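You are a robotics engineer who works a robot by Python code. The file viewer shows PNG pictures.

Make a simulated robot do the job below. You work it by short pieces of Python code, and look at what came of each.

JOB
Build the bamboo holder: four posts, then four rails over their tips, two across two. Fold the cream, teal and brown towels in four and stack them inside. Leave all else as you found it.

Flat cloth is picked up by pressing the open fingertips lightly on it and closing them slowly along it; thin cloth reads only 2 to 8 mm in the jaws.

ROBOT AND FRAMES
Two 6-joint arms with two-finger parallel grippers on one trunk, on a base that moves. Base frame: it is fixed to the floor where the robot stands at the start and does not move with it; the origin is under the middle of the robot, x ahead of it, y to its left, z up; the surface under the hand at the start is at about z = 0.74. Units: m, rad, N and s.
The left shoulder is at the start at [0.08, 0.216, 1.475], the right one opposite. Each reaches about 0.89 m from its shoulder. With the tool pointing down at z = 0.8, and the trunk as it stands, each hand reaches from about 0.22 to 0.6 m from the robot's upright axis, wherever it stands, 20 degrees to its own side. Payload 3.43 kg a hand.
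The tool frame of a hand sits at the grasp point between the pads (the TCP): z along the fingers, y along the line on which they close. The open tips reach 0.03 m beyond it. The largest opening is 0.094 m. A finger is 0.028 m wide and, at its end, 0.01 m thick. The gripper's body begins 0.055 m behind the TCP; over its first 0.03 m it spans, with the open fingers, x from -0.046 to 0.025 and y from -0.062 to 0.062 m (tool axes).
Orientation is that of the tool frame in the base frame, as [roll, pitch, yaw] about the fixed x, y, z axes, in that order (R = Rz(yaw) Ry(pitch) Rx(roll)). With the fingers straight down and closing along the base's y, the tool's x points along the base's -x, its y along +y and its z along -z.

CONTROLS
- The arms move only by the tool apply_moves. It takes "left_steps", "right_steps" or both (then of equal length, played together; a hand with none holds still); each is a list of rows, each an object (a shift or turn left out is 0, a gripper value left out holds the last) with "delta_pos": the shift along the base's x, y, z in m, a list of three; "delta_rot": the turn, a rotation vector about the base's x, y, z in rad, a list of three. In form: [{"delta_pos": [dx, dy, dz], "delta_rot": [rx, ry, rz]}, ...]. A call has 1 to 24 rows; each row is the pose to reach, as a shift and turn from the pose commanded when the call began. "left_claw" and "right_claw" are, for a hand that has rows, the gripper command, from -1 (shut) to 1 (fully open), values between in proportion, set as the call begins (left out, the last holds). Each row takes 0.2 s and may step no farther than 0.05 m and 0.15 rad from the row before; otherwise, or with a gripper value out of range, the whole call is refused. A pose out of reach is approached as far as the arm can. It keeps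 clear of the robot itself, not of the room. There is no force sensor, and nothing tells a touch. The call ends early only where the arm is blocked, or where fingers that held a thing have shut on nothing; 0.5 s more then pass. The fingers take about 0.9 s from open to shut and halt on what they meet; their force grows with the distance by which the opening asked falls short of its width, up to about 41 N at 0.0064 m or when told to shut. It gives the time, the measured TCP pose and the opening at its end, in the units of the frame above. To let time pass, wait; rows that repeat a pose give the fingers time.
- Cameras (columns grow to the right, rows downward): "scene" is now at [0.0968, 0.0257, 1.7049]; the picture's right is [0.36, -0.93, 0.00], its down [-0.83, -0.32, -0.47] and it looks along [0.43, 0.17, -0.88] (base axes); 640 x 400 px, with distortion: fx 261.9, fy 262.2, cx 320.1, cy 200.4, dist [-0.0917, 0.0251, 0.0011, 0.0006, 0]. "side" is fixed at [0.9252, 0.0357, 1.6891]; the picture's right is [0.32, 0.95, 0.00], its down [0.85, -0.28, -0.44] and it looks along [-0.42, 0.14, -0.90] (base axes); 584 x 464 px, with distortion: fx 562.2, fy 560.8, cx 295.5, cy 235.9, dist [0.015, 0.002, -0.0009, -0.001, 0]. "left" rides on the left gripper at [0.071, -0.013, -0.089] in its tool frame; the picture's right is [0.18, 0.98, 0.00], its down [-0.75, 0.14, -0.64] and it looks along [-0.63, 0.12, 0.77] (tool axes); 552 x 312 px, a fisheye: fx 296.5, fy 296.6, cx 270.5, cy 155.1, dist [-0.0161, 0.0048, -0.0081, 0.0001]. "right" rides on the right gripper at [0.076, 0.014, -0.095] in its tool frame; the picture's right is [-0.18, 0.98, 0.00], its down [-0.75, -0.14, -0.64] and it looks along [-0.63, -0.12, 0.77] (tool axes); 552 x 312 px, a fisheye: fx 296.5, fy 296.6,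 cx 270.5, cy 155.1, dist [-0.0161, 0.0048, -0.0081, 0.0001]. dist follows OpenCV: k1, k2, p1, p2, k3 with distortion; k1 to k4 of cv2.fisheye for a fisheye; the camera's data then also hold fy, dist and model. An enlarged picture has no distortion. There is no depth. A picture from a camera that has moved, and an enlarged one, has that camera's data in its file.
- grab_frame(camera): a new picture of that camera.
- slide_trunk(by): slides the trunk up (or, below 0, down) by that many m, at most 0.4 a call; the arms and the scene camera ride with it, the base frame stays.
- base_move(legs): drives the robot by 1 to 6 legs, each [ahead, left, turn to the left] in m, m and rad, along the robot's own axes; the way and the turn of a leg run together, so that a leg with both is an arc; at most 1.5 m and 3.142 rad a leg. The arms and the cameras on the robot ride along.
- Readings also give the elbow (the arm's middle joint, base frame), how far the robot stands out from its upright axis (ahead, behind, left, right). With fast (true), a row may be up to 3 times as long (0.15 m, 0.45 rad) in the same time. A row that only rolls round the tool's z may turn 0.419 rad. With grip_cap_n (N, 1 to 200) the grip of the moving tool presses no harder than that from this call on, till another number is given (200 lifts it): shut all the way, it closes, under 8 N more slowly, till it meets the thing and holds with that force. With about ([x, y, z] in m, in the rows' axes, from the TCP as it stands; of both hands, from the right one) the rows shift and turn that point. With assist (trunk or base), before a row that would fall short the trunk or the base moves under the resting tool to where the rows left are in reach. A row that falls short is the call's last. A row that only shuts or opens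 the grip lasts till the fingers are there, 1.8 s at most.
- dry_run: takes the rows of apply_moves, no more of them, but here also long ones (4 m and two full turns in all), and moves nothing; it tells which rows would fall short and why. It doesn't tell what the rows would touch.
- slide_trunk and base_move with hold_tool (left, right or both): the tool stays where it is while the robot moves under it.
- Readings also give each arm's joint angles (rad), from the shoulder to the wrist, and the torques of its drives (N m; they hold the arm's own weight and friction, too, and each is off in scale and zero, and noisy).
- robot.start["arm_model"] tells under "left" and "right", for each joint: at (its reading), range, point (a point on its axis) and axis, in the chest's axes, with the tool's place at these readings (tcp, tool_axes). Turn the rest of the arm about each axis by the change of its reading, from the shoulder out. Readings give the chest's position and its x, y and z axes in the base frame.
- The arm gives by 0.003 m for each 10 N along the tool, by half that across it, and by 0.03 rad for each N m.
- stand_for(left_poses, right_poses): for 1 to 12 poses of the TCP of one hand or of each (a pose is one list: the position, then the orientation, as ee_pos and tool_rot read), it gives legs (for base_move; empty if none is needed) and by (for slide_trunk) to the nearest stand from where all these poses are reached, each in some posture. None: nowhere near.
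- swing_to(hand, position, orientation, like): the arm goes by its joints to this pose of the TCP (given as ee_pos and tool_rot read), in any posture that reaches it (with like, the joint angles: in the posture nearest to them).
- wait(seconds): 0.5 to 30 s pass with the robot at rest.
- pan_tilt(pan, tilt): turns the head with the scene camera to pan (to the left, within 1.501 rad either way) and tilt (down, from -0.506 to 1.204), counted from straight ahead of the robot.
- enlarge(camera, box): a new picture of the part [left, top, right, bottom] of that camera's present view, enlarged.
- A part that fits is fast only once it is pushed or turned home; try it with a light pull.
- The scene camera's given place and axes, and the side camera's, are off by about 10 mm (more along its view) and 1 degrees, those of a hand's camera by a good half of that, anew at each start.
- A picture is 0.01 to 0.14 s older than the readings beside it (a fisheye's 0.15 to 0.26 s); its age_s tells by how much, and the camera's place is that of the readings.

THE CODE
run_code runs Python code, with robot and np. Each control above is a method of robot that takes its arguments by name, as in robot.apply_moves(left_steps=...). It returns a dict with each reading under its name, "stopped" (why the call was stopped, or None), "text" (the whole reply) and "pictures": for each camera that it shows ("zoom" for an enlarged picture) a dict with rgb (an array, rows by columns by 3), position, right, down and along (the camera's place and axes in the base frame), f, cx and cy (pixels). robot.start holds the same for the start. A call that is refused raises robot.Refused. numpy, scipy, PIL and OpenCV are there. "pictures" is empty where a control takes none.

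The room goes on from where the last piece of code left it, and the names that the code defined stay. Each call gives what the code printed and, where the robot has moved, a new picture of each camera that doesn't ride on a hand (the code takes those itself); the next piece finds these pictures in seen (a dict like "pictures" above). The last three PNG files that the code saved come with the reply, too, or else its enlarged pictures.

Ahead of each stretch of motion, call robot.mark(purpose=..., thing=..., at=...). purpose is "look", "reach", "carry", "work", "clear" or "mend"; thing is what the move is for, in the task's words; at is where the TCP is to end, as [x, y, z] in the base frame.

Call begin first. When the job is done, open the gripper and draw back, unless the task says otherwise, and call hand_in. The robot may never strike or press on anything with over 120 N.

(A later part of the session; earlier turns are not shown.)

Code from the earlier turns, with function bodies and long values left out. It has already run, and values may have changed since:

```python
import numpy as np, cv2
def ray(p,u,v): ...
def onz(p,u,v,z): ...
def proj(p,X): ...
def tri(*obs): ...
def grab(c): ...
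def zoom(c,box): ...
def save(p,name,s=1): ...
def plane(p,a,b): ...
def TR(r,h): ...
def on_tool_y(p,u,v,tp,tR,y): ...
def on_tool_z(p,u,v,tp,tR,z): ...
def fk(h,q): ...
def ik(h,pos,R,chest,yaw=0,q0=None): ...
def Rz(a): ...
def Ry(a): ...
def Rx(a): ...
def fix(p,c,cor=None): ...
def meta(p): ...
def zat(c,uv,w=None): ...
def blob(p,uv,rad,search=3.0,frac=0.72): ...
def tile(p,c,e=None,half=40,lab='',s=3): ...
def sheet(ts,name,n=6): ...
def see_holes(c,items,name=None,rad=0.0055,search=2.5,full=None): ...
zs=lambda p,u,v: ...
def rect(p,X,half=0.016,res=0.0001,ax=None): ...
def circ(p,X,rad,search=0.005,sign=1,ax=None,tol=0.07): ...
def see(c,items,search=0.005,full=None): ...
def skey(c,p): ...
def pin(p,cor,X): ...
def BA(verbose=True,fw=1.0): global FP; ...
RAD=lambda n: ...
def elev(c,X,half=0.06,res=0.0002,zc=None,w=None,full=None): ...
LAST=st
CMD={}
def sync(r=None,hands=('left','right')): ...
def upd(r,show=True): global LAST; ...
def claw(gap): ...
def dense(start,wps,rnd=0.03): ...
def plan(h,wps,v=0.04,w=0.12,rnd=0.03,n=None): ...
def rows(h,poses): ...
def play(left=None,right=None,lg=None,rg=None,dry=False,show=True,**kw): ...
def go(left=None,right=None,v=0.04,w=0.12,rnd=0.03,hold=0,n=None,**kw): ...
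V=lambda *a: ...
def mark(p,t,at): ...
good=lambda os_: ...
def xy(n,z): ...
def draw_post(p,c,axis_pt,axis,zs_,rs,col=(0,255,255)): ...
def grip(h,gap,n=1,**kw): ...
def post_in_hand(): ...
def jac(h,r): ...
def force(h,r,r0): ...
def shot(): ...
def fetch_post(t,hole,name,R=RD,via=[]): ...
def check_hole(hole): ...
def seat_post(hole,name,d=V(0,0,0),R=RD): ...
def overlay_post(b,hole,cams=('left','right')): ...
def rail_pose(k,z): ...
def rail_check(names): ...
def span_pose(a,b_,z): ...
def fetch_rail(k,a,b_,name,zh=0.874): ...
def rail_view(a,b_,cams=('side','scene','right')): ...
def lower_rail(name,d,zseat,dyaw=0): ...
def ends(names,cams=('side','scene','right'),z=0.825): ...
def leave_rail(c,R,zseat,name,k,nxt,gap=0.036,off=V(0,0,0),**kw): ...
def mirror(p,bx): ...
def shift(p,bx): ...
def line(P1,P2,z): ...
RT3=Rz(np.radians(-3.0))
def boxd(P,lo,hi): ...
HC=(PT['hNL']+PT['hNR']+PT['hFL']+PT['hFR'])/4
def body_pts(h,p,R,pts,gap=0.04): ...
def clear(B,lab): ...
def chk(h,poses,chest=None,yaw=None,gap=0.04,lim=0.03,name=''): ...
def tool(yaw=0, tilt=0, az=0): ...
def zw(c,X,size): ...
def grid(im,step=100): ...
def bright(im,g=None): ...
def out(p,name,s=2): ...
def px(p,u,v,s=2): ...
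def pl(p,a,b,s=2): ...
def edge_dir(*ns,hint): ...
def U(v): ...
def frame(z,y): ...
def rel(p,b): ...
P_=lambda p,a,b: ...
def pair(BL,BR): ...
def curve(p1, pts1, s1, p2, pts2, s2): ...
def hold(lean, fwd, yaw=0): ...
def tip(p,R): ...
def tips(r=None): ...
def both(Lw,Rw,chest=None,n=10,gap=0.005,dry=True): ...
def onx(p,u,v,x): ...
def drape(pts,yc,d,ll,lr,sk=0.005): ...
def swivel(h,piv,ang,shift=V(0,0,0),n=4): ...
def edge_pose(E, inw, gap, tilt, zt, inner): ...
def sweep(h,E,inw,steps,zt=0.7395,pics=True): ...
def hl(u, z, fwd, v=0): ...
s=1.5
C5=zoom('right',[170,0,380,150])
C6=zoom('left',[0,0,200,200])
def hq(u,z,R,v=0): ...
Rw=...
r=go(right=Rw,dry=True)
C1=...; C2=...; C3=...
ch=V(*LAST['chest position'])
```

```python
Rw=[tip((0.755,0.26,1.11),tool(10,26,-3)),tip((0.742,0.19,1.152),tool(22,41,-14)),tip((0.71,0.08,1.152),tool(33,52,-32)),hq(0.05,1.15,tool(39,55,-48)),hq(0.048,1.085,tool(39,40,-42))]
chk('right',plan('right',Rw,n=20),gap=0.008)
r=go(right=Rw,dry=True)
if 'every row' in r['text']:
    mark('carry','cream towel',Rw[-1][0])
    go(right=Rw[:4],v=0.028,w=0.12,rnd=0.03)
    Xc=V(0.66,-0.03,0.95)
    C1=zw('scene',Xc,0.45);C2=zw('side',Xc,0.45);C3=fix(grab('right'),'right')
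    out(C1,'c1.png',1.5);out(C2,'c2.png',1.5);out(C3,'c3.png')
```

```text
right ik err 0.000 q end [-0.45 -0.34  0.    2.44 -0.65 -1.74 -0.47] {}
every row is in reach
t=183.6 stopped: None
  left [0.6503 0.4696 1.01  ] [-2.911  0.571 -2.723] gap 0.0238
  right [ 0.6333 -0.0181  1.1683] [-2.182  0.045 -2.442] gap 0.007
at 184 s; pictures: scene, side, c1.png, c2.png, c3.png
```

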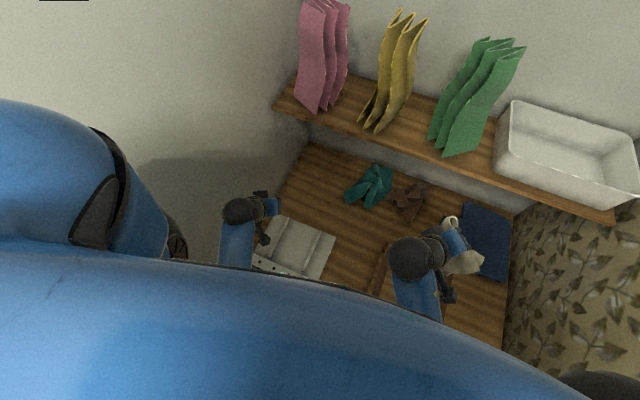

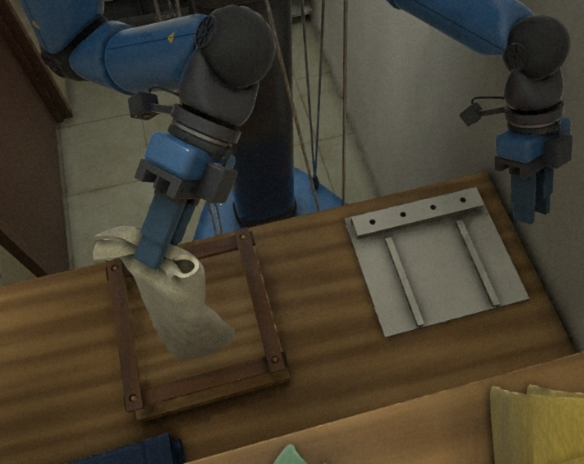

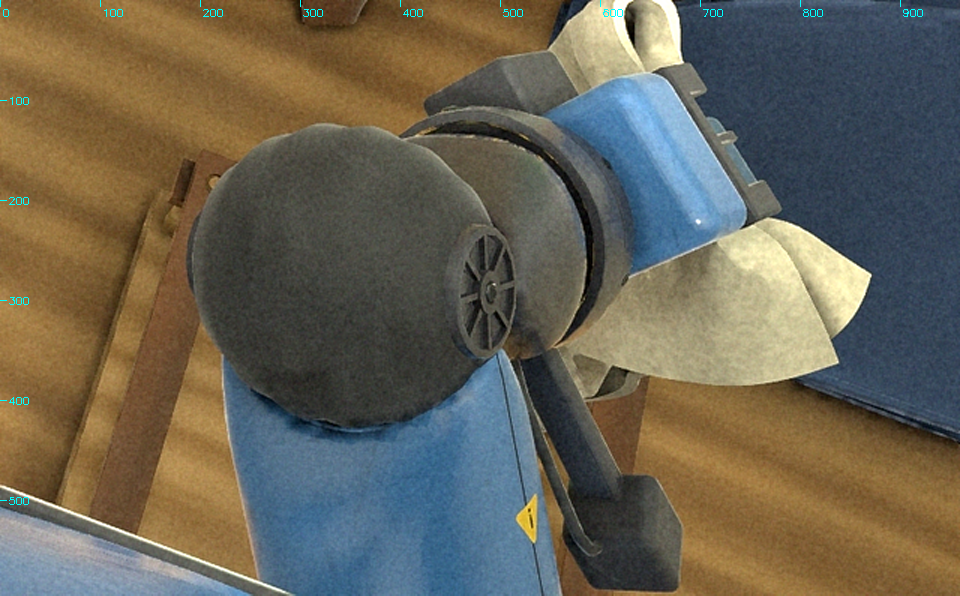

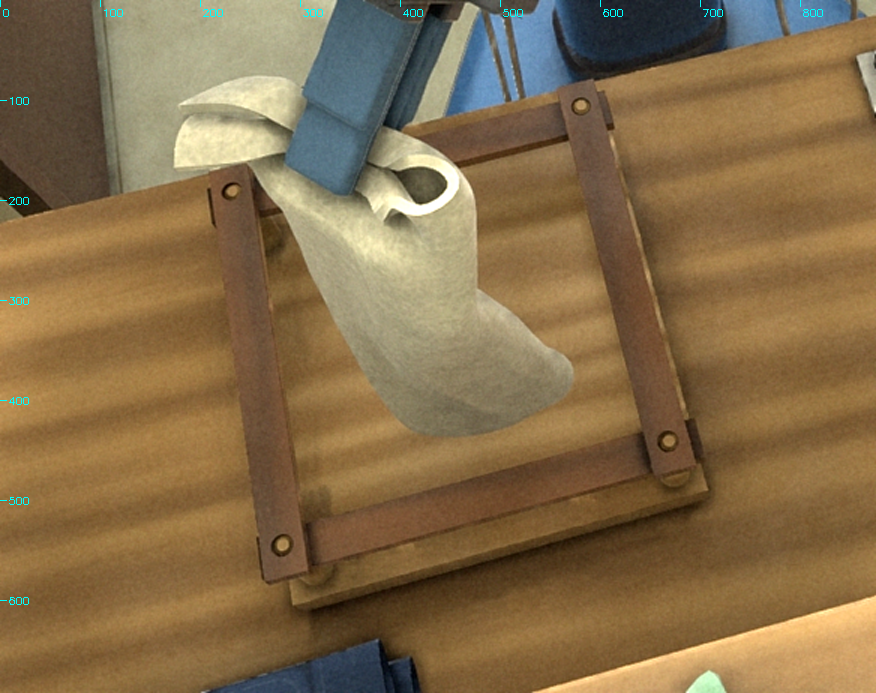

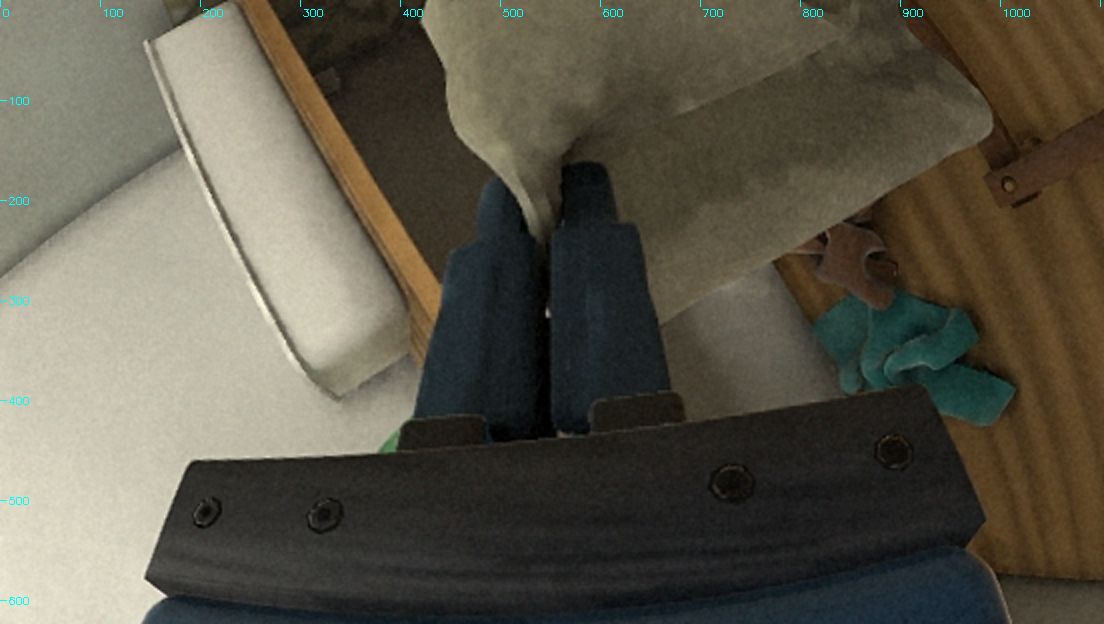

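```python
def uvh(X): return (np.array(X)-V(HC[0],HC[1],0))@RT3
C1=zw('scene',V(0.64,-0.07,0.9),0.25);C2=zw('side',V(0.64,-0.03,0.9),0.25);C3=zoom('right',[380,0,530,150]);C3=fix(C3,'right')
out(C1,'c1.png',1.5);out(C2,'c2.png',1.5);out(C3,'c3.png',1.5);print(robot.grab_frame(camera='side')['time_s'])
```

```text
Traceback (most recent call last):
  File "code84", line 4, in <module>
    out(C1,'c1.png',1.5);out(C2,'c2.png',1.5);out(C3,'c3.png',1.5);print(robot.grab_frame(camera='side')['time_s'])
                                                                         ~~~~~~~~~~~~~~~~~~~~~~~~~~~~~~~^^^^^^^^^^
KeyError: 'time_s'
at 188 s; pictures: c1.png, c2.png, c3.png
```

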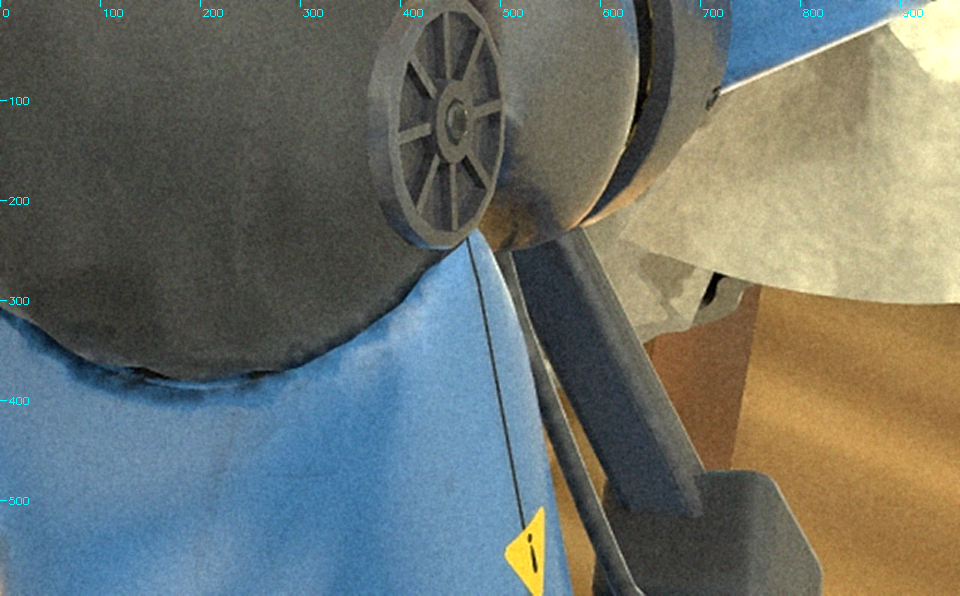

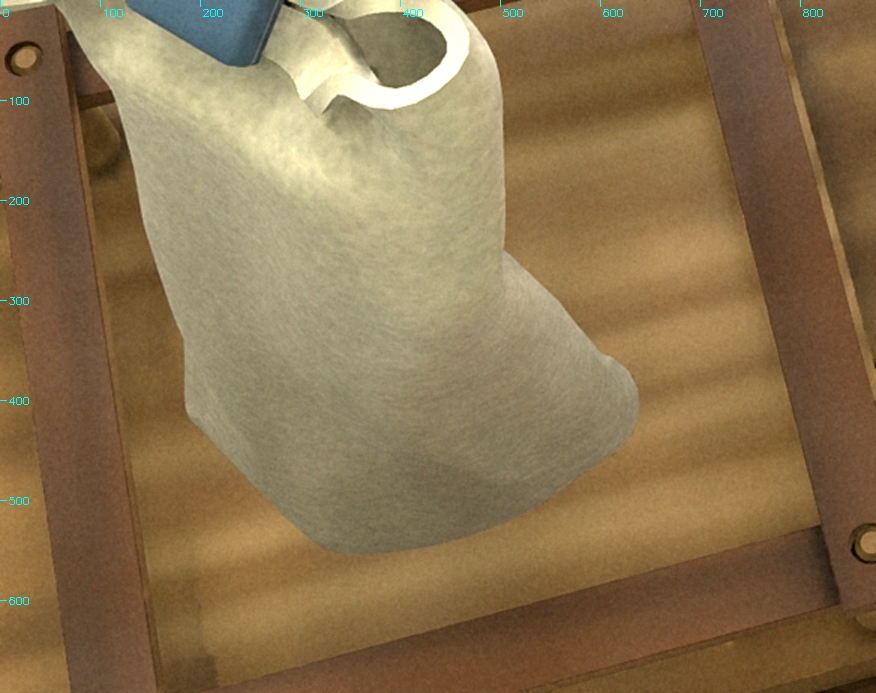

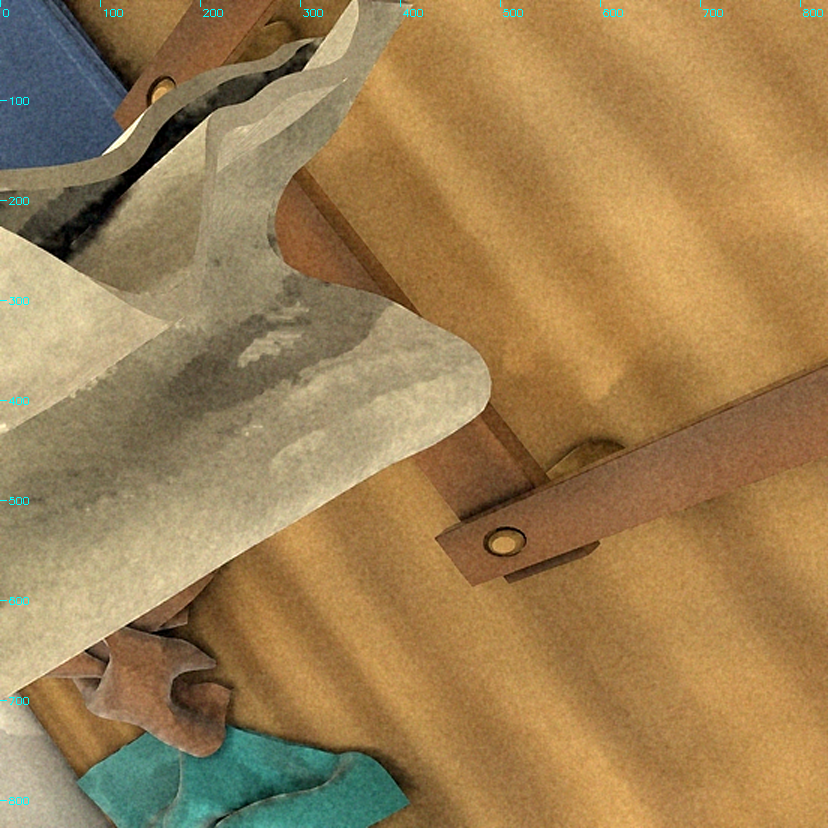

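```python
X,e=tri(px(C2,636,400,s),px(C3,488,390,s));print('spine',uvh(X),e)
X,e=tri(px(C2,187,410,s),px(C3,395,5,s));print('open',uvh(X),e)
X,e=tri(px(C2,340,550,s),px(C3,275,230,s));print('apex',uvh(X),e)
for uv in [(636,400),(520,515),(400,550),(320,545),(250,475),(187,410)]: print(uv,uvh(onz(*px(C2,*uv,s),0.878)))
print(uvh(tips()['right']))
```

```text
spine [0.0643 0.0522 0.8873] [0.0016, 0.0016]
open [ 0.0329 -0.0613  0.8823] [0.0068, 0.0068]
apex [ 0.0828 -0.0324  0.8843] [0.001, 0.001]
(636, 400) [0.0612 0.0534 0.878 ]
(520, 515) [0.0846 0.0154 0.878 ]
(400, 550) [ 0.0853 -0.0184  0.878 ]
(320, 545) [ 0.0781 -0.0395  0.878 ]
(250, 475) [ 0.0535 -0.0549  0.878 ]
(187, 410) [ 0.0304 -0.0691  0.878 ]
[ 0.0499 -0.0011  1.1511]
at 188 s; pictures: none, as the robot has not moved
```

```python
Rw=[hq(0.042,1.09,tool(47,42,-42)),hq(0.056,1.052,tool(50,29,-38),0.002),hq(0.035,1.02,tool(56,22,-30),0.002),hq(-0.005,0.98,tool(64,14,-25),0.002)]
chk('right',plan('right',Rw,n=10),gap=0.008)
r=go(right=Rw,dry=True)
def look_holder(z=0.8,size=0.33):
    global C1,C2,C3
    Xc=V(HC[0],HC[1],z);C1=zw('scene',Xc,size*1.25);C2=zw('side',Xc,size);C3=fix(grab('right'),'right')
    out(C1,'c1.png',1.5);out(C2,'c2.png',1.5);out(C3,'c3.png')
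if 'every row' in r['text']:
    mark('work','cream towel',Rw[-1][0])
    go(right=Rw,v=0.018,w=0.1,rnd=0.02);look_holder()
```

```text
right ik err 0.000 q end [-0.09 -0.43  0.    2.31 -0.12 -1.67 -1.06] {}
every row is in reach
t=190.5 stopped: None
  left [0.6505 0.4698 1.0098] [-2.911  0.571 -2.723] gap 0.0238
  right [ 0.5889 -0.0279  1.0098] [-2.901  0.01  -2.032] gap 0.0068
at 191 s; pictures: scene, side, c1.png, c2.png, c3.png
```

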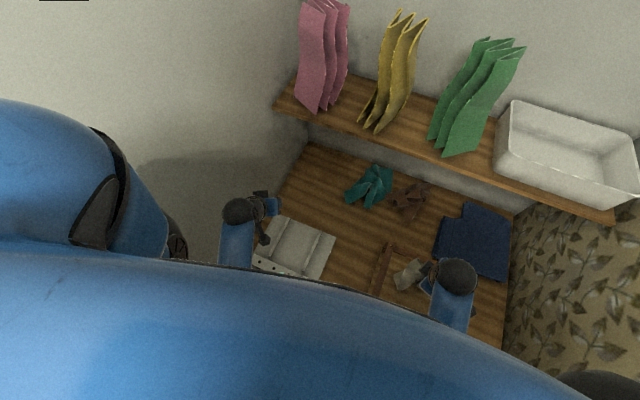

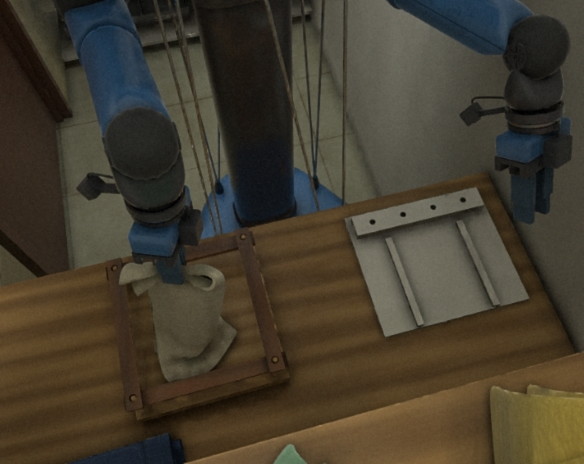

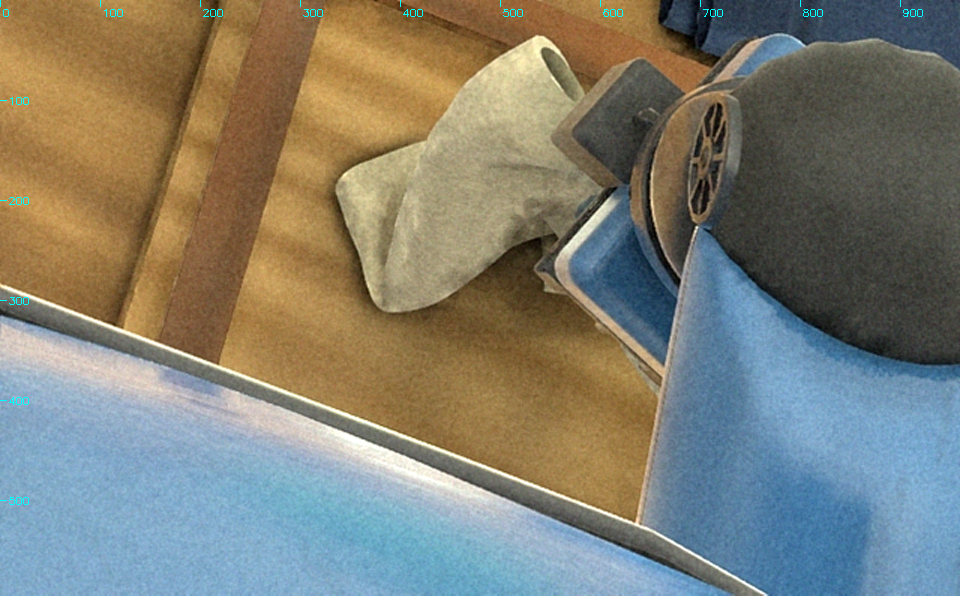

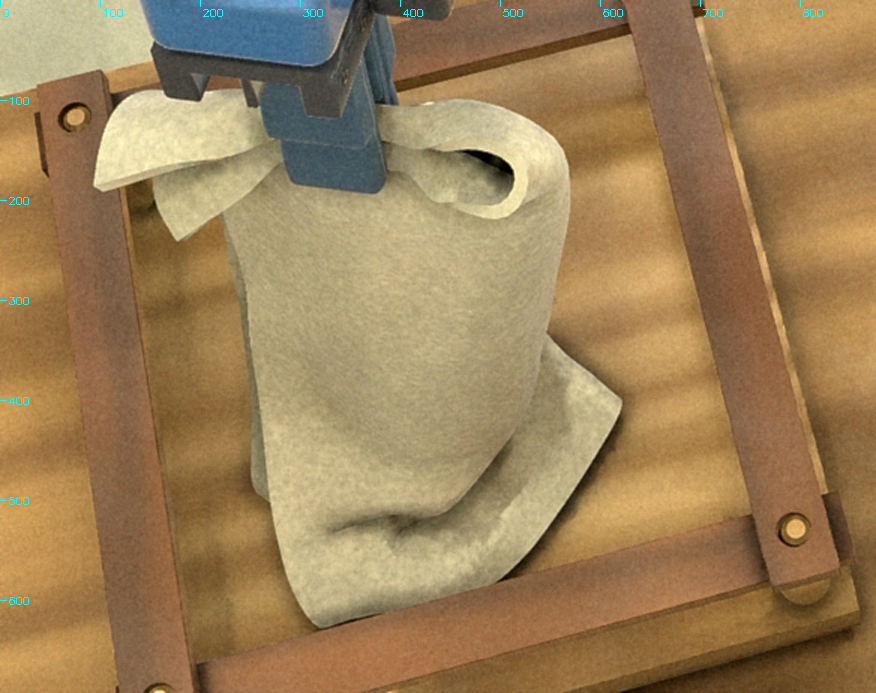

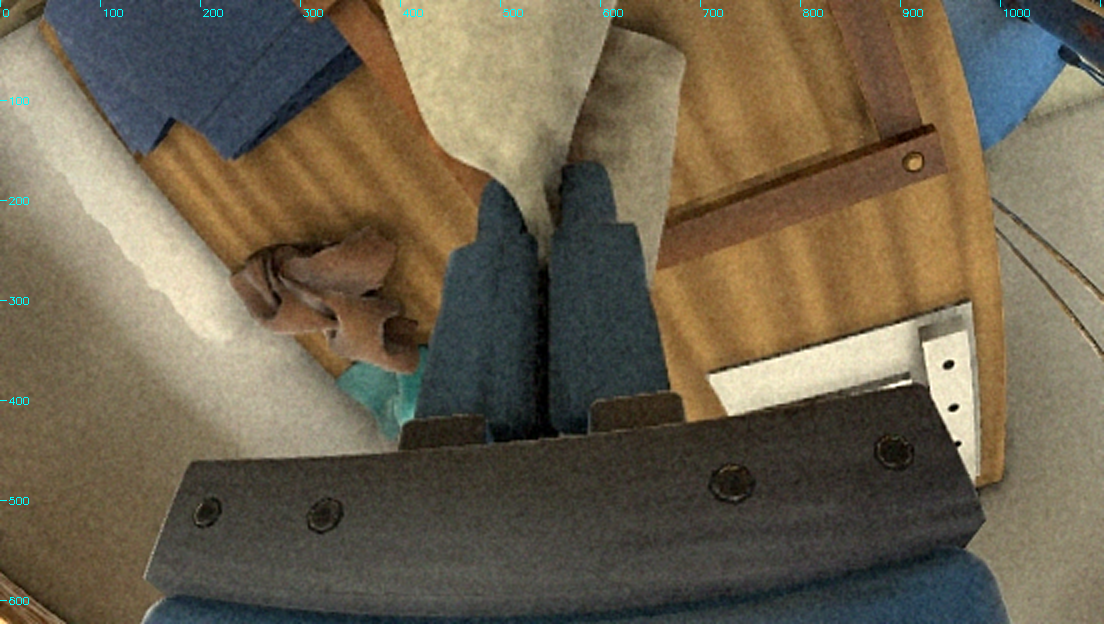

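```python
Rw=[hq(0.012,1.02,tool(62,18,-27),0.002),hq(0.016,1.058,tool(60,22,-28),0.004)]
r=go(right=Rw,dry=True)
if 'every row' in r['text']:
    mark('mend','cream towel',Rw[-1][0]-V(0.1,0,0))
    go(right=Rw,v=0.022,show=False)
    r=upd(robot.base_move(legs=[[-0.10,0,0]]));sync();print(uvh(tips()['right']))
    look_holder(0.85,0.36)
```

```text
every row is in reach
t=194.2 stopped: None
  left [0.5481 0.47   1.0111] [-2.91   0.574 -2.723] gap 0.0238
  right [ 0.5025 -0.0242  1.0873] [-2.754  0.019 -2.093] gap 0.0068
[-0.0874 -0.0012  1.0595]
at 195 s; pictures: scene, side, c1.png, c2.png, c3.png
```

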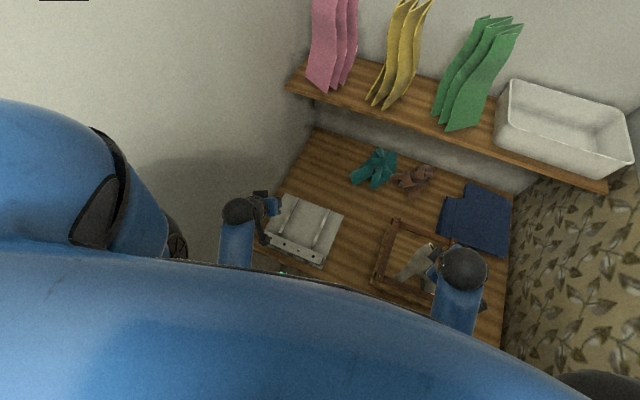

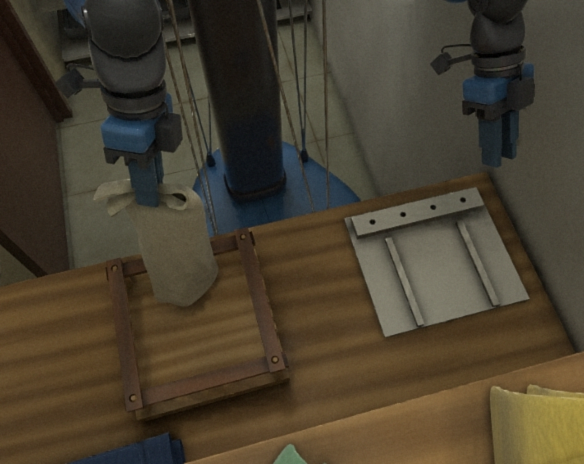

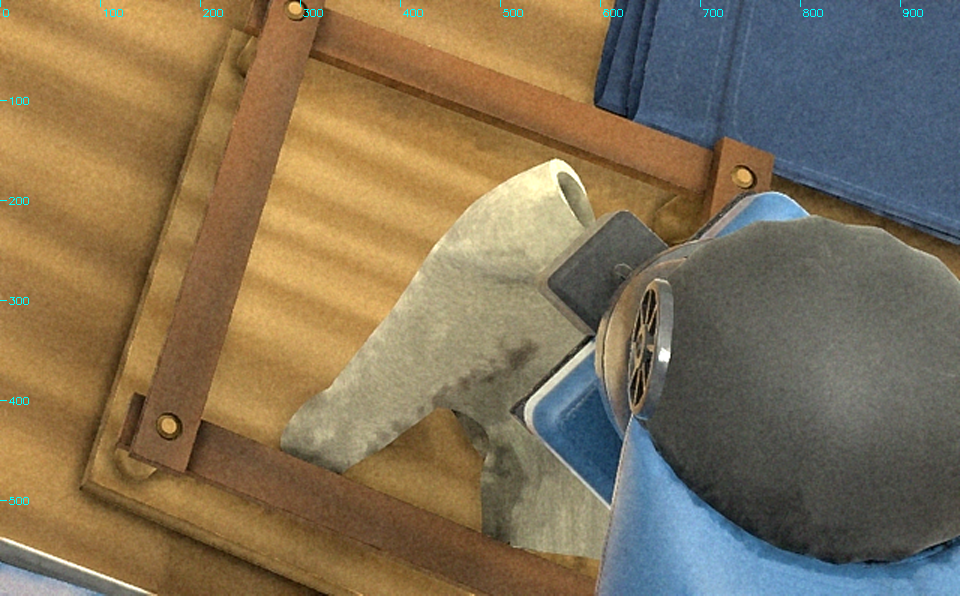

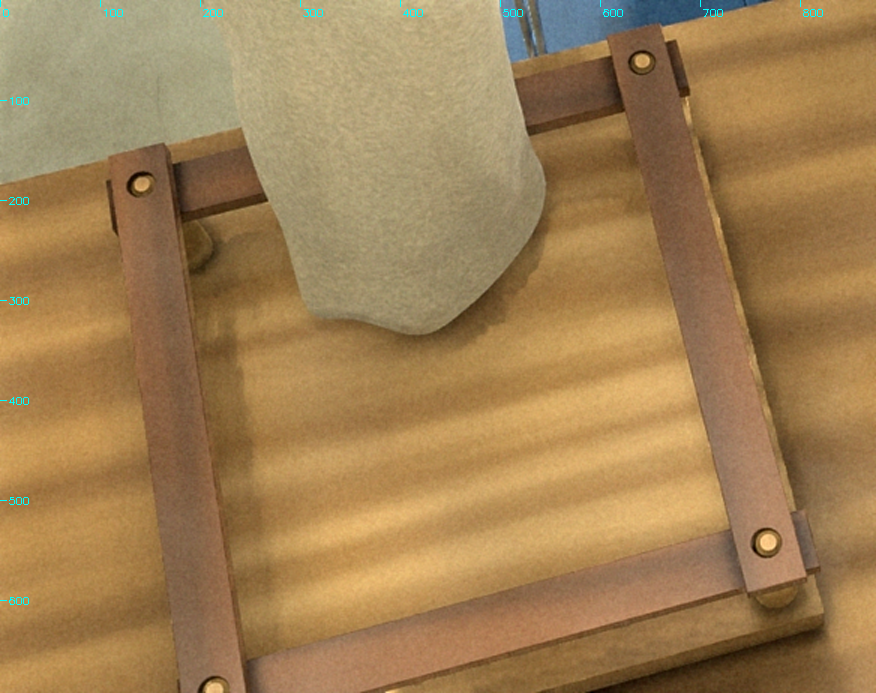

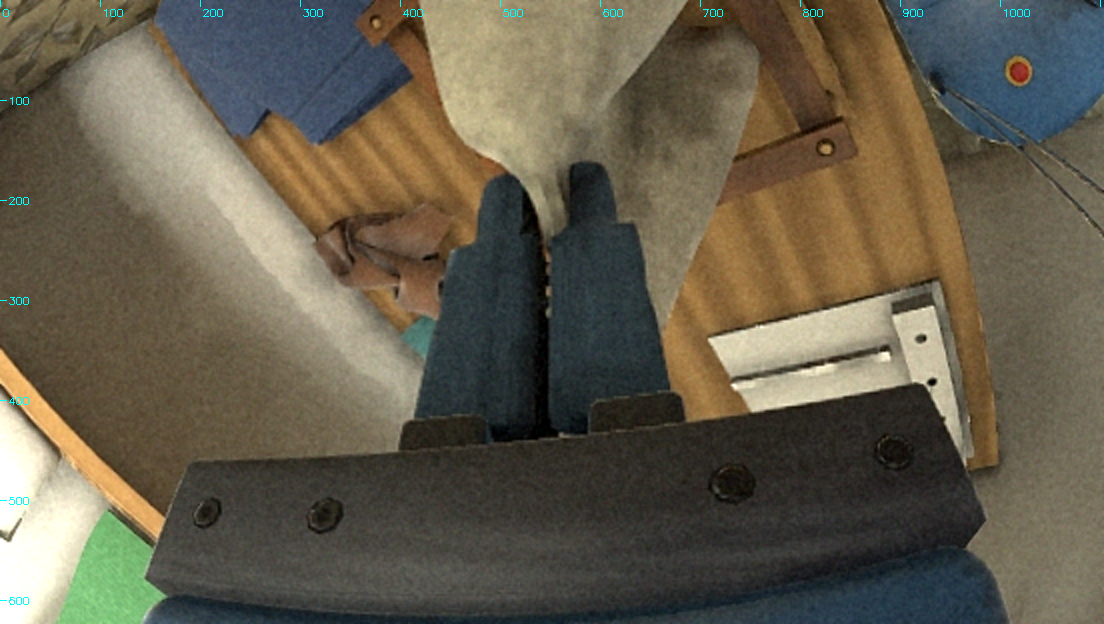

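```python
Rw=[hq(-0.103,1.052,tool(66,20,-24),0.002),hq(-0.10,1.028,tool(70,17,-20),0.002),hq(-0.062,0.992,tool(76,12,-14),0.002),hq(0.0,0.94,tool(84,6,-6),0.002)]
chk('right',plan('right',Rw,n=10),gap=0.008)
r=go(right=Rw,dry=True)
if 'every row' in r['text']:
    mark('work','cream towel',Rw[-1][0])
    go(right=Rw,v=0.016,w=0.1,rnd=0.015);look_holder()
```

```text
right ik err 0.000 q end [ 0.01 -0.06  0.    1.9  -0.01 -1.73 -1.49] {}
every row is in reach
t=198.2 stopped: None
  left [0.5513 0.47   1.0098] [-2.911  0.571 -2.724] gap 0.0238
  right [ 0.6002 -0.0308  0.9683] [-3.037 -0.004 -1.679] gap 0.0067
at 199 s; pictures: scene, side, c1.png, c2.png, c3.png
```

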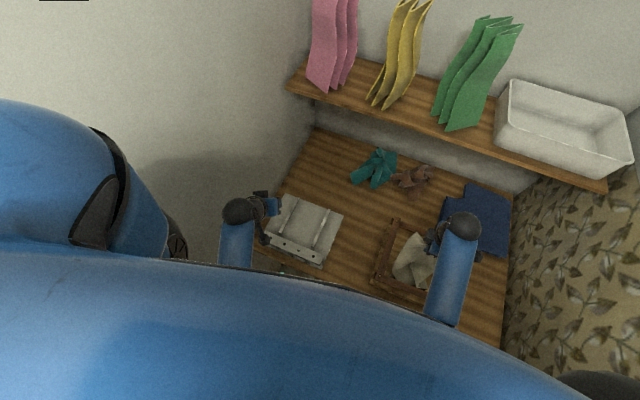

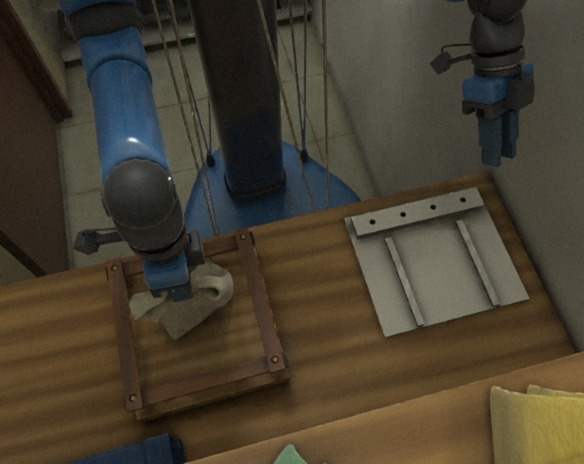

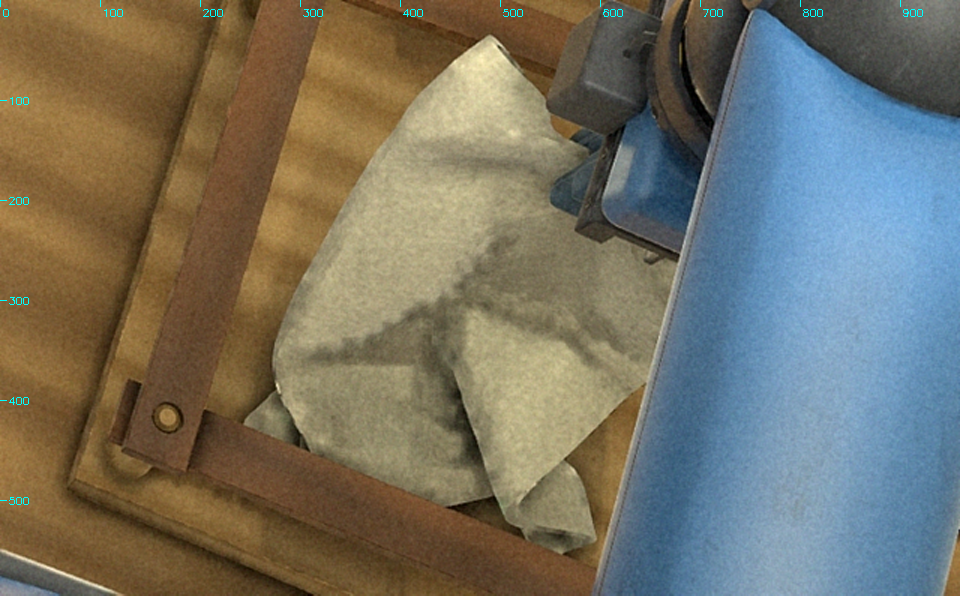

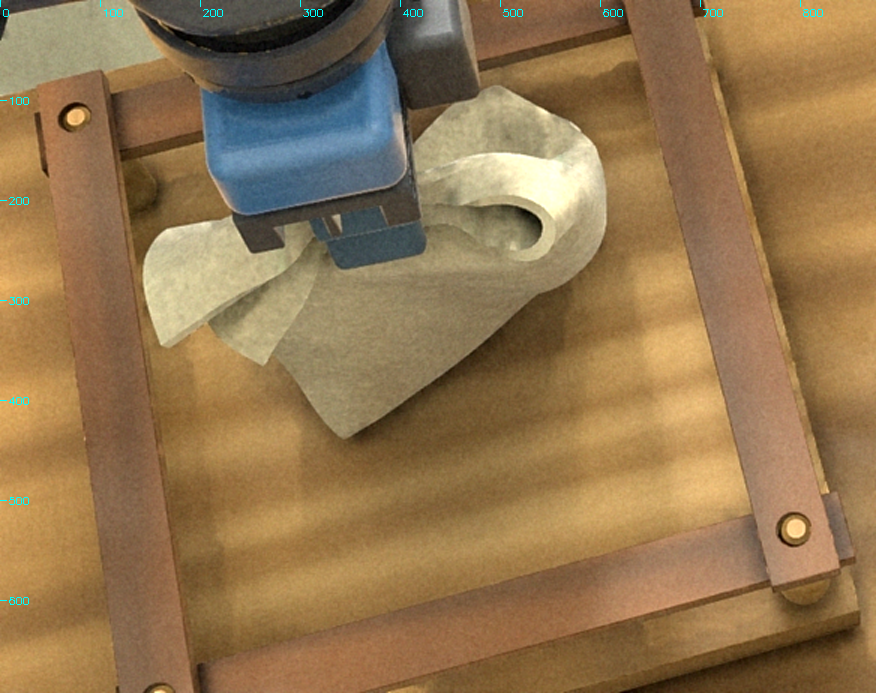

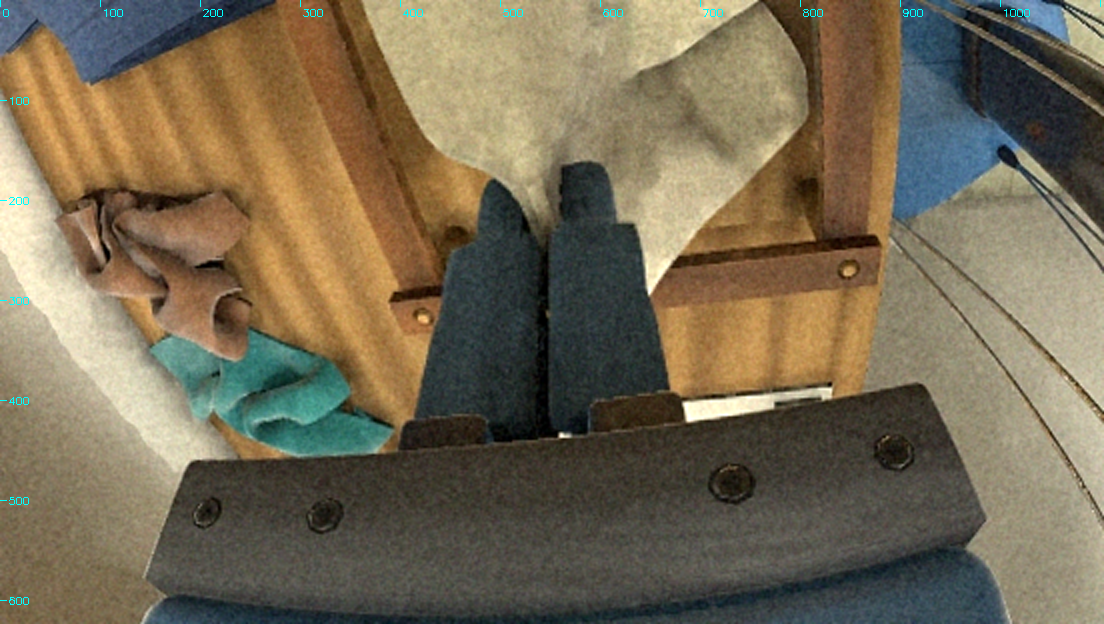

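```python
RwA=[hq(-0.02,1.04,tool(70,18,-20)),hq(0.0,1.15,tool(50,44,-22)),tip((0.635,0.10,1.155),tool(28,42,-10)),tip((0.66,0.22,1.16),tool(5,36,10)),tip((0.67,0.30,1.19),tool(-5,36,25))]
ok=both([CMD['left']],RwA,n=16)
CM=dict(CMD);dd=V(0.1,0,-0.14);ch=V(0.272,0.194,1.35)
for h,P in (('left',CMD['left']),('right',RwA[-1])): CMD[h]=(P[0]+dd,P[1])
chk('right',[(RwA[-1][0]+V(0.1,0,0),RwA[-1][1])],V(0.272,0.194,1.49),lim=0.08)
RwB=[tip((0.795,0.44,1.05),tool(-20,34,58)),tip((0.80,0.50,1.035),tool(-22,35,68)),tip((0.803,0.44,0.99),tool(-15,33,72)),tip((0.805,0.33,0.92),tool(-8,32,80)),tip((0.805,0.22,0.85),tool(-3,32,85)),tip((0.803,0.10,0.82),tool(-3,30,87))]
both([CMD['left']],RwB,ch,n=16,dry=False)
chk('right',[tip((0.805,0.32,0.765),tool(-3,0))],ch)
CMD.update(CM)
```

```text
left ik err 0.000 q end [ 0.33 -0.47  0.    2.24  0.19 -1.19  0.01] {}
 right ik err 0.000 q end [-0.74  0.36  0.    2.08 -0.18 -1.82  0.72] {}
  arms apart 0.141 at 15
every row is in reach
 right ik err 0.000 q end [-0.74  0.35  0.    2.08 -0.18 -1.82  0.72] {}
 left ik err 0.000 q end [ 0.33 -0.47  0.    2.25  0.2  -1.19  0.  ] {'lwall': (0.027, 'body')}
 right ik err 0.000 q end [-0.02  0.25  0.    1.48  0.53 -1.68  0.14] {}
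  arms apart 0.099 at 7
 right ik err 0.000 q end [-0.65  0.72  0.    0.65  0.   -1.36  0.7 ] {}
at 200 s; pictures: scene, side
```

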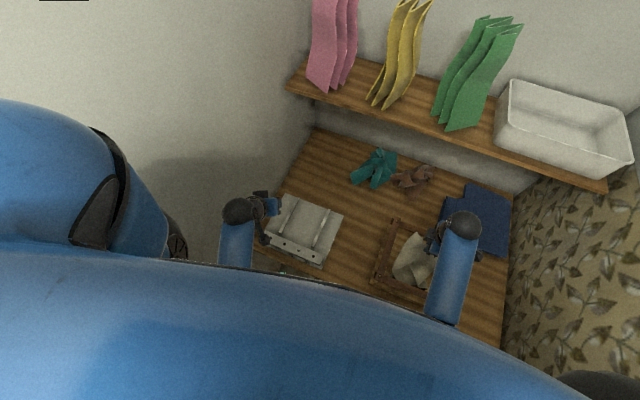

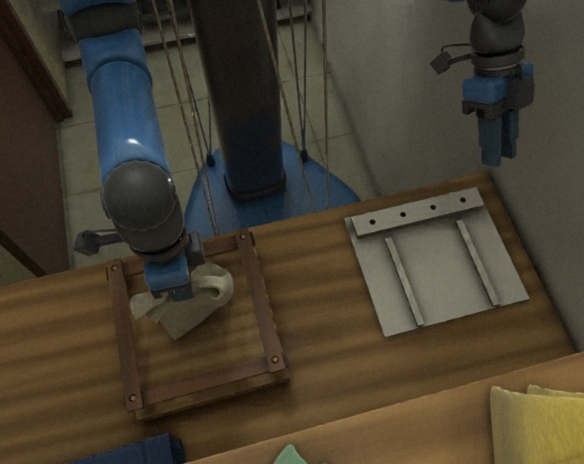

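```python
def ln(x,z,R,dy=0): return tip((x,0.186-0.052*(x-0.6)+dy,z),R)
RwA=[hq(-0.015,1.04,tool(72,18,-20)),hq(0.01,1.15,tool(62,43,-22)),tip((0.68,0.10,1.155),tool(60,42,-15)),ln(0.75,1.13,tool(60,40,-12)),ln(0.815,1.05,tool(60,38,-12))]
RwB=[ln(0.80,1.015,tool(63,36,-10)),ln(0.70,0.94,tool(76,32,-6)),ln(0.60,0.872,tool(84,28,-3)),ln(0.51,0.825,tool(87,22,-3)),ln(0.465,0.82,tool(87,18,-3))]
if both([CMD['left']],RwA+RwB,n=30):
    mark('mend','cream towel',RwA[-1][0])
    go(right=RwA,v=0.028,rnd=0.04)
    Xc=V(0.80,0.18,0.85);C1=zw('scene',Xc,0.45);C2=zw('side',Xc,0.4);C3=fix(grab('right'),'right')
    out(C1,'c1.png',1.5);out(C2,'c2.png',1.5);out(C3,'c3.png')
```

```text
left ik err 0.000 q end [ 0.33 -0.47  0.    2.24  0.19 -1.19  0.01] {}
 right ik err 0.000 q end [-1.   -0.23  0.    1.65 -0.28 -1.27 -0.46] {}
  arms apart 0.152 at 27
every row is in reach
t=204.5 stopped: None
  left [0.5511 0.4701 1.0099] [-2.91   0.571 -2.724] gap 0.0238
  right [0.8    0.1788 1.0723] [-2.506  0.185 -2.028] gap 0.0065
at 205 s; pictures: scene, side, c1.png, c2.png, c3.png
```

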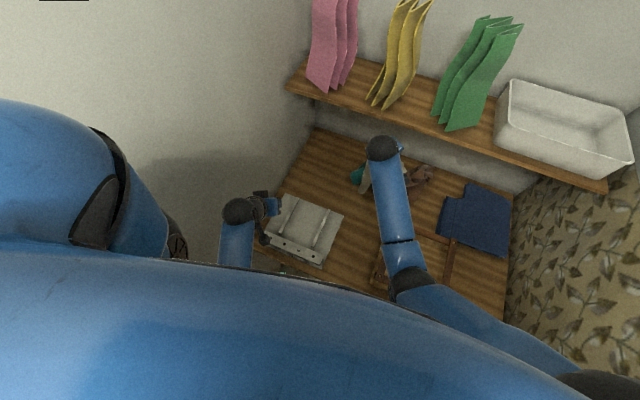

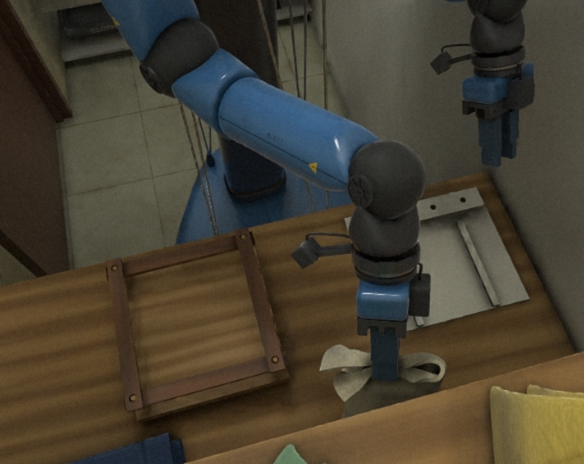

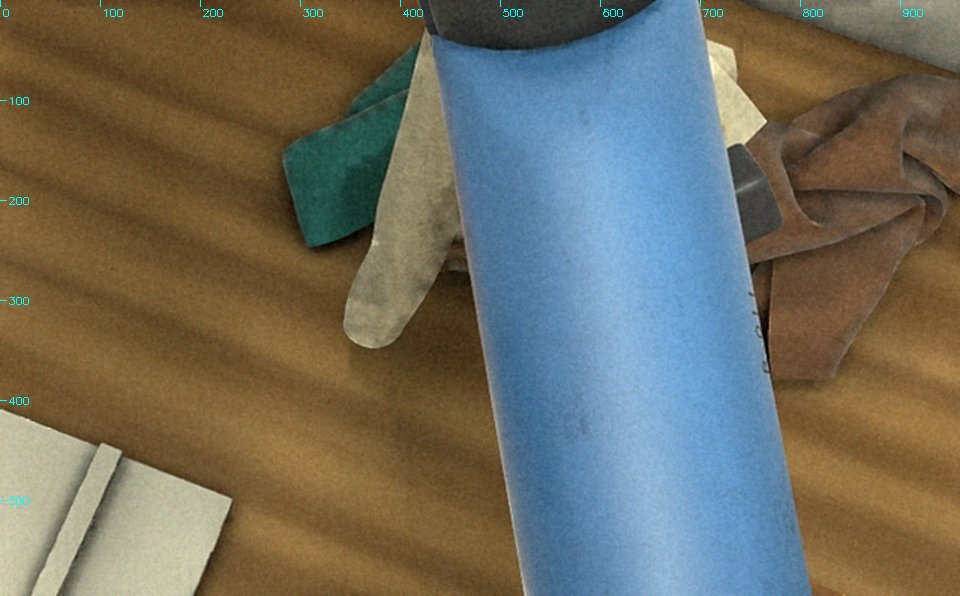

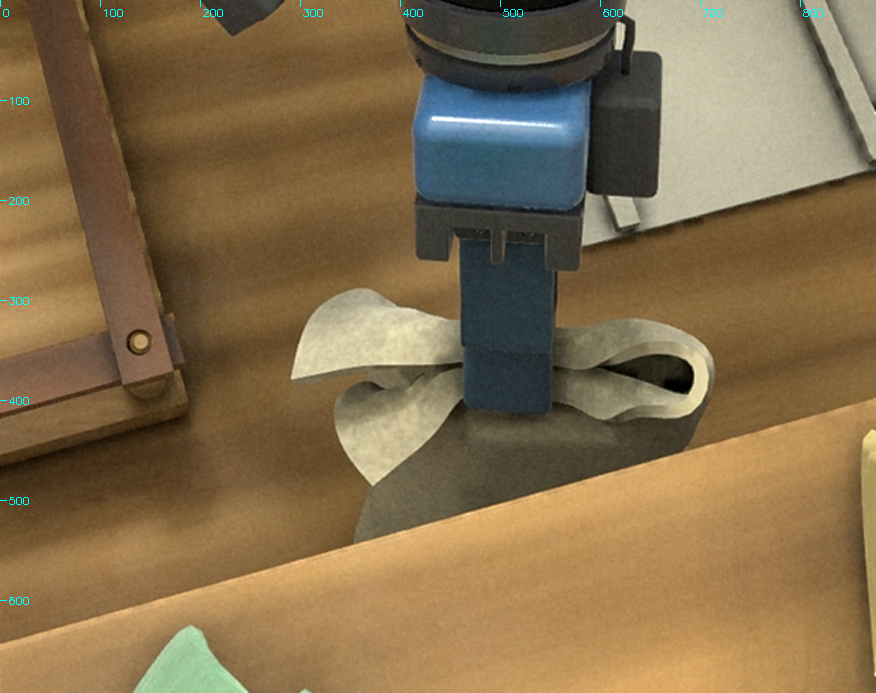

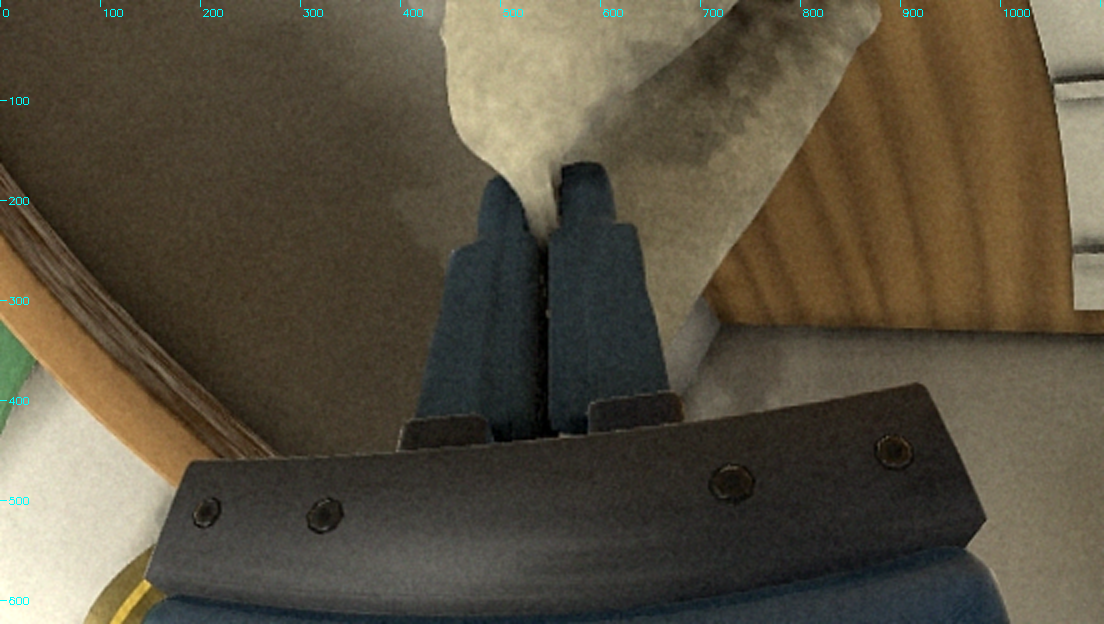

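```python
mark('mend','cream towel',RwB[-1][0])
go(right=RwB,v=0.025,rnd=0.04)
def look_at(Xc,size,cam3='right'):
    global C1,C2,C3
    C1=zw('scene',Xc,size*1.25);C2=zw('side',Xc,size);C3=fix(grab(cam3),cam3)
    out(C1,'c1.png',1.5);out(C2,'c2.png',1.5);out(C3,'c3.png')
look_at(V(0.60,0.19,0.77),0.38)
```

```text
t=209.3 stopped: None
  left [0.5513 0.4702 1.0098] [-2.91   0.571 -2.724] gap 0.0238
  right [0.4594 0.1929 0.8472] [-2.833 -0.002 -1.62 ] gap 0.0065
at 209 s; pictures: scene, side, c1.png, c2.png, c3.png
```

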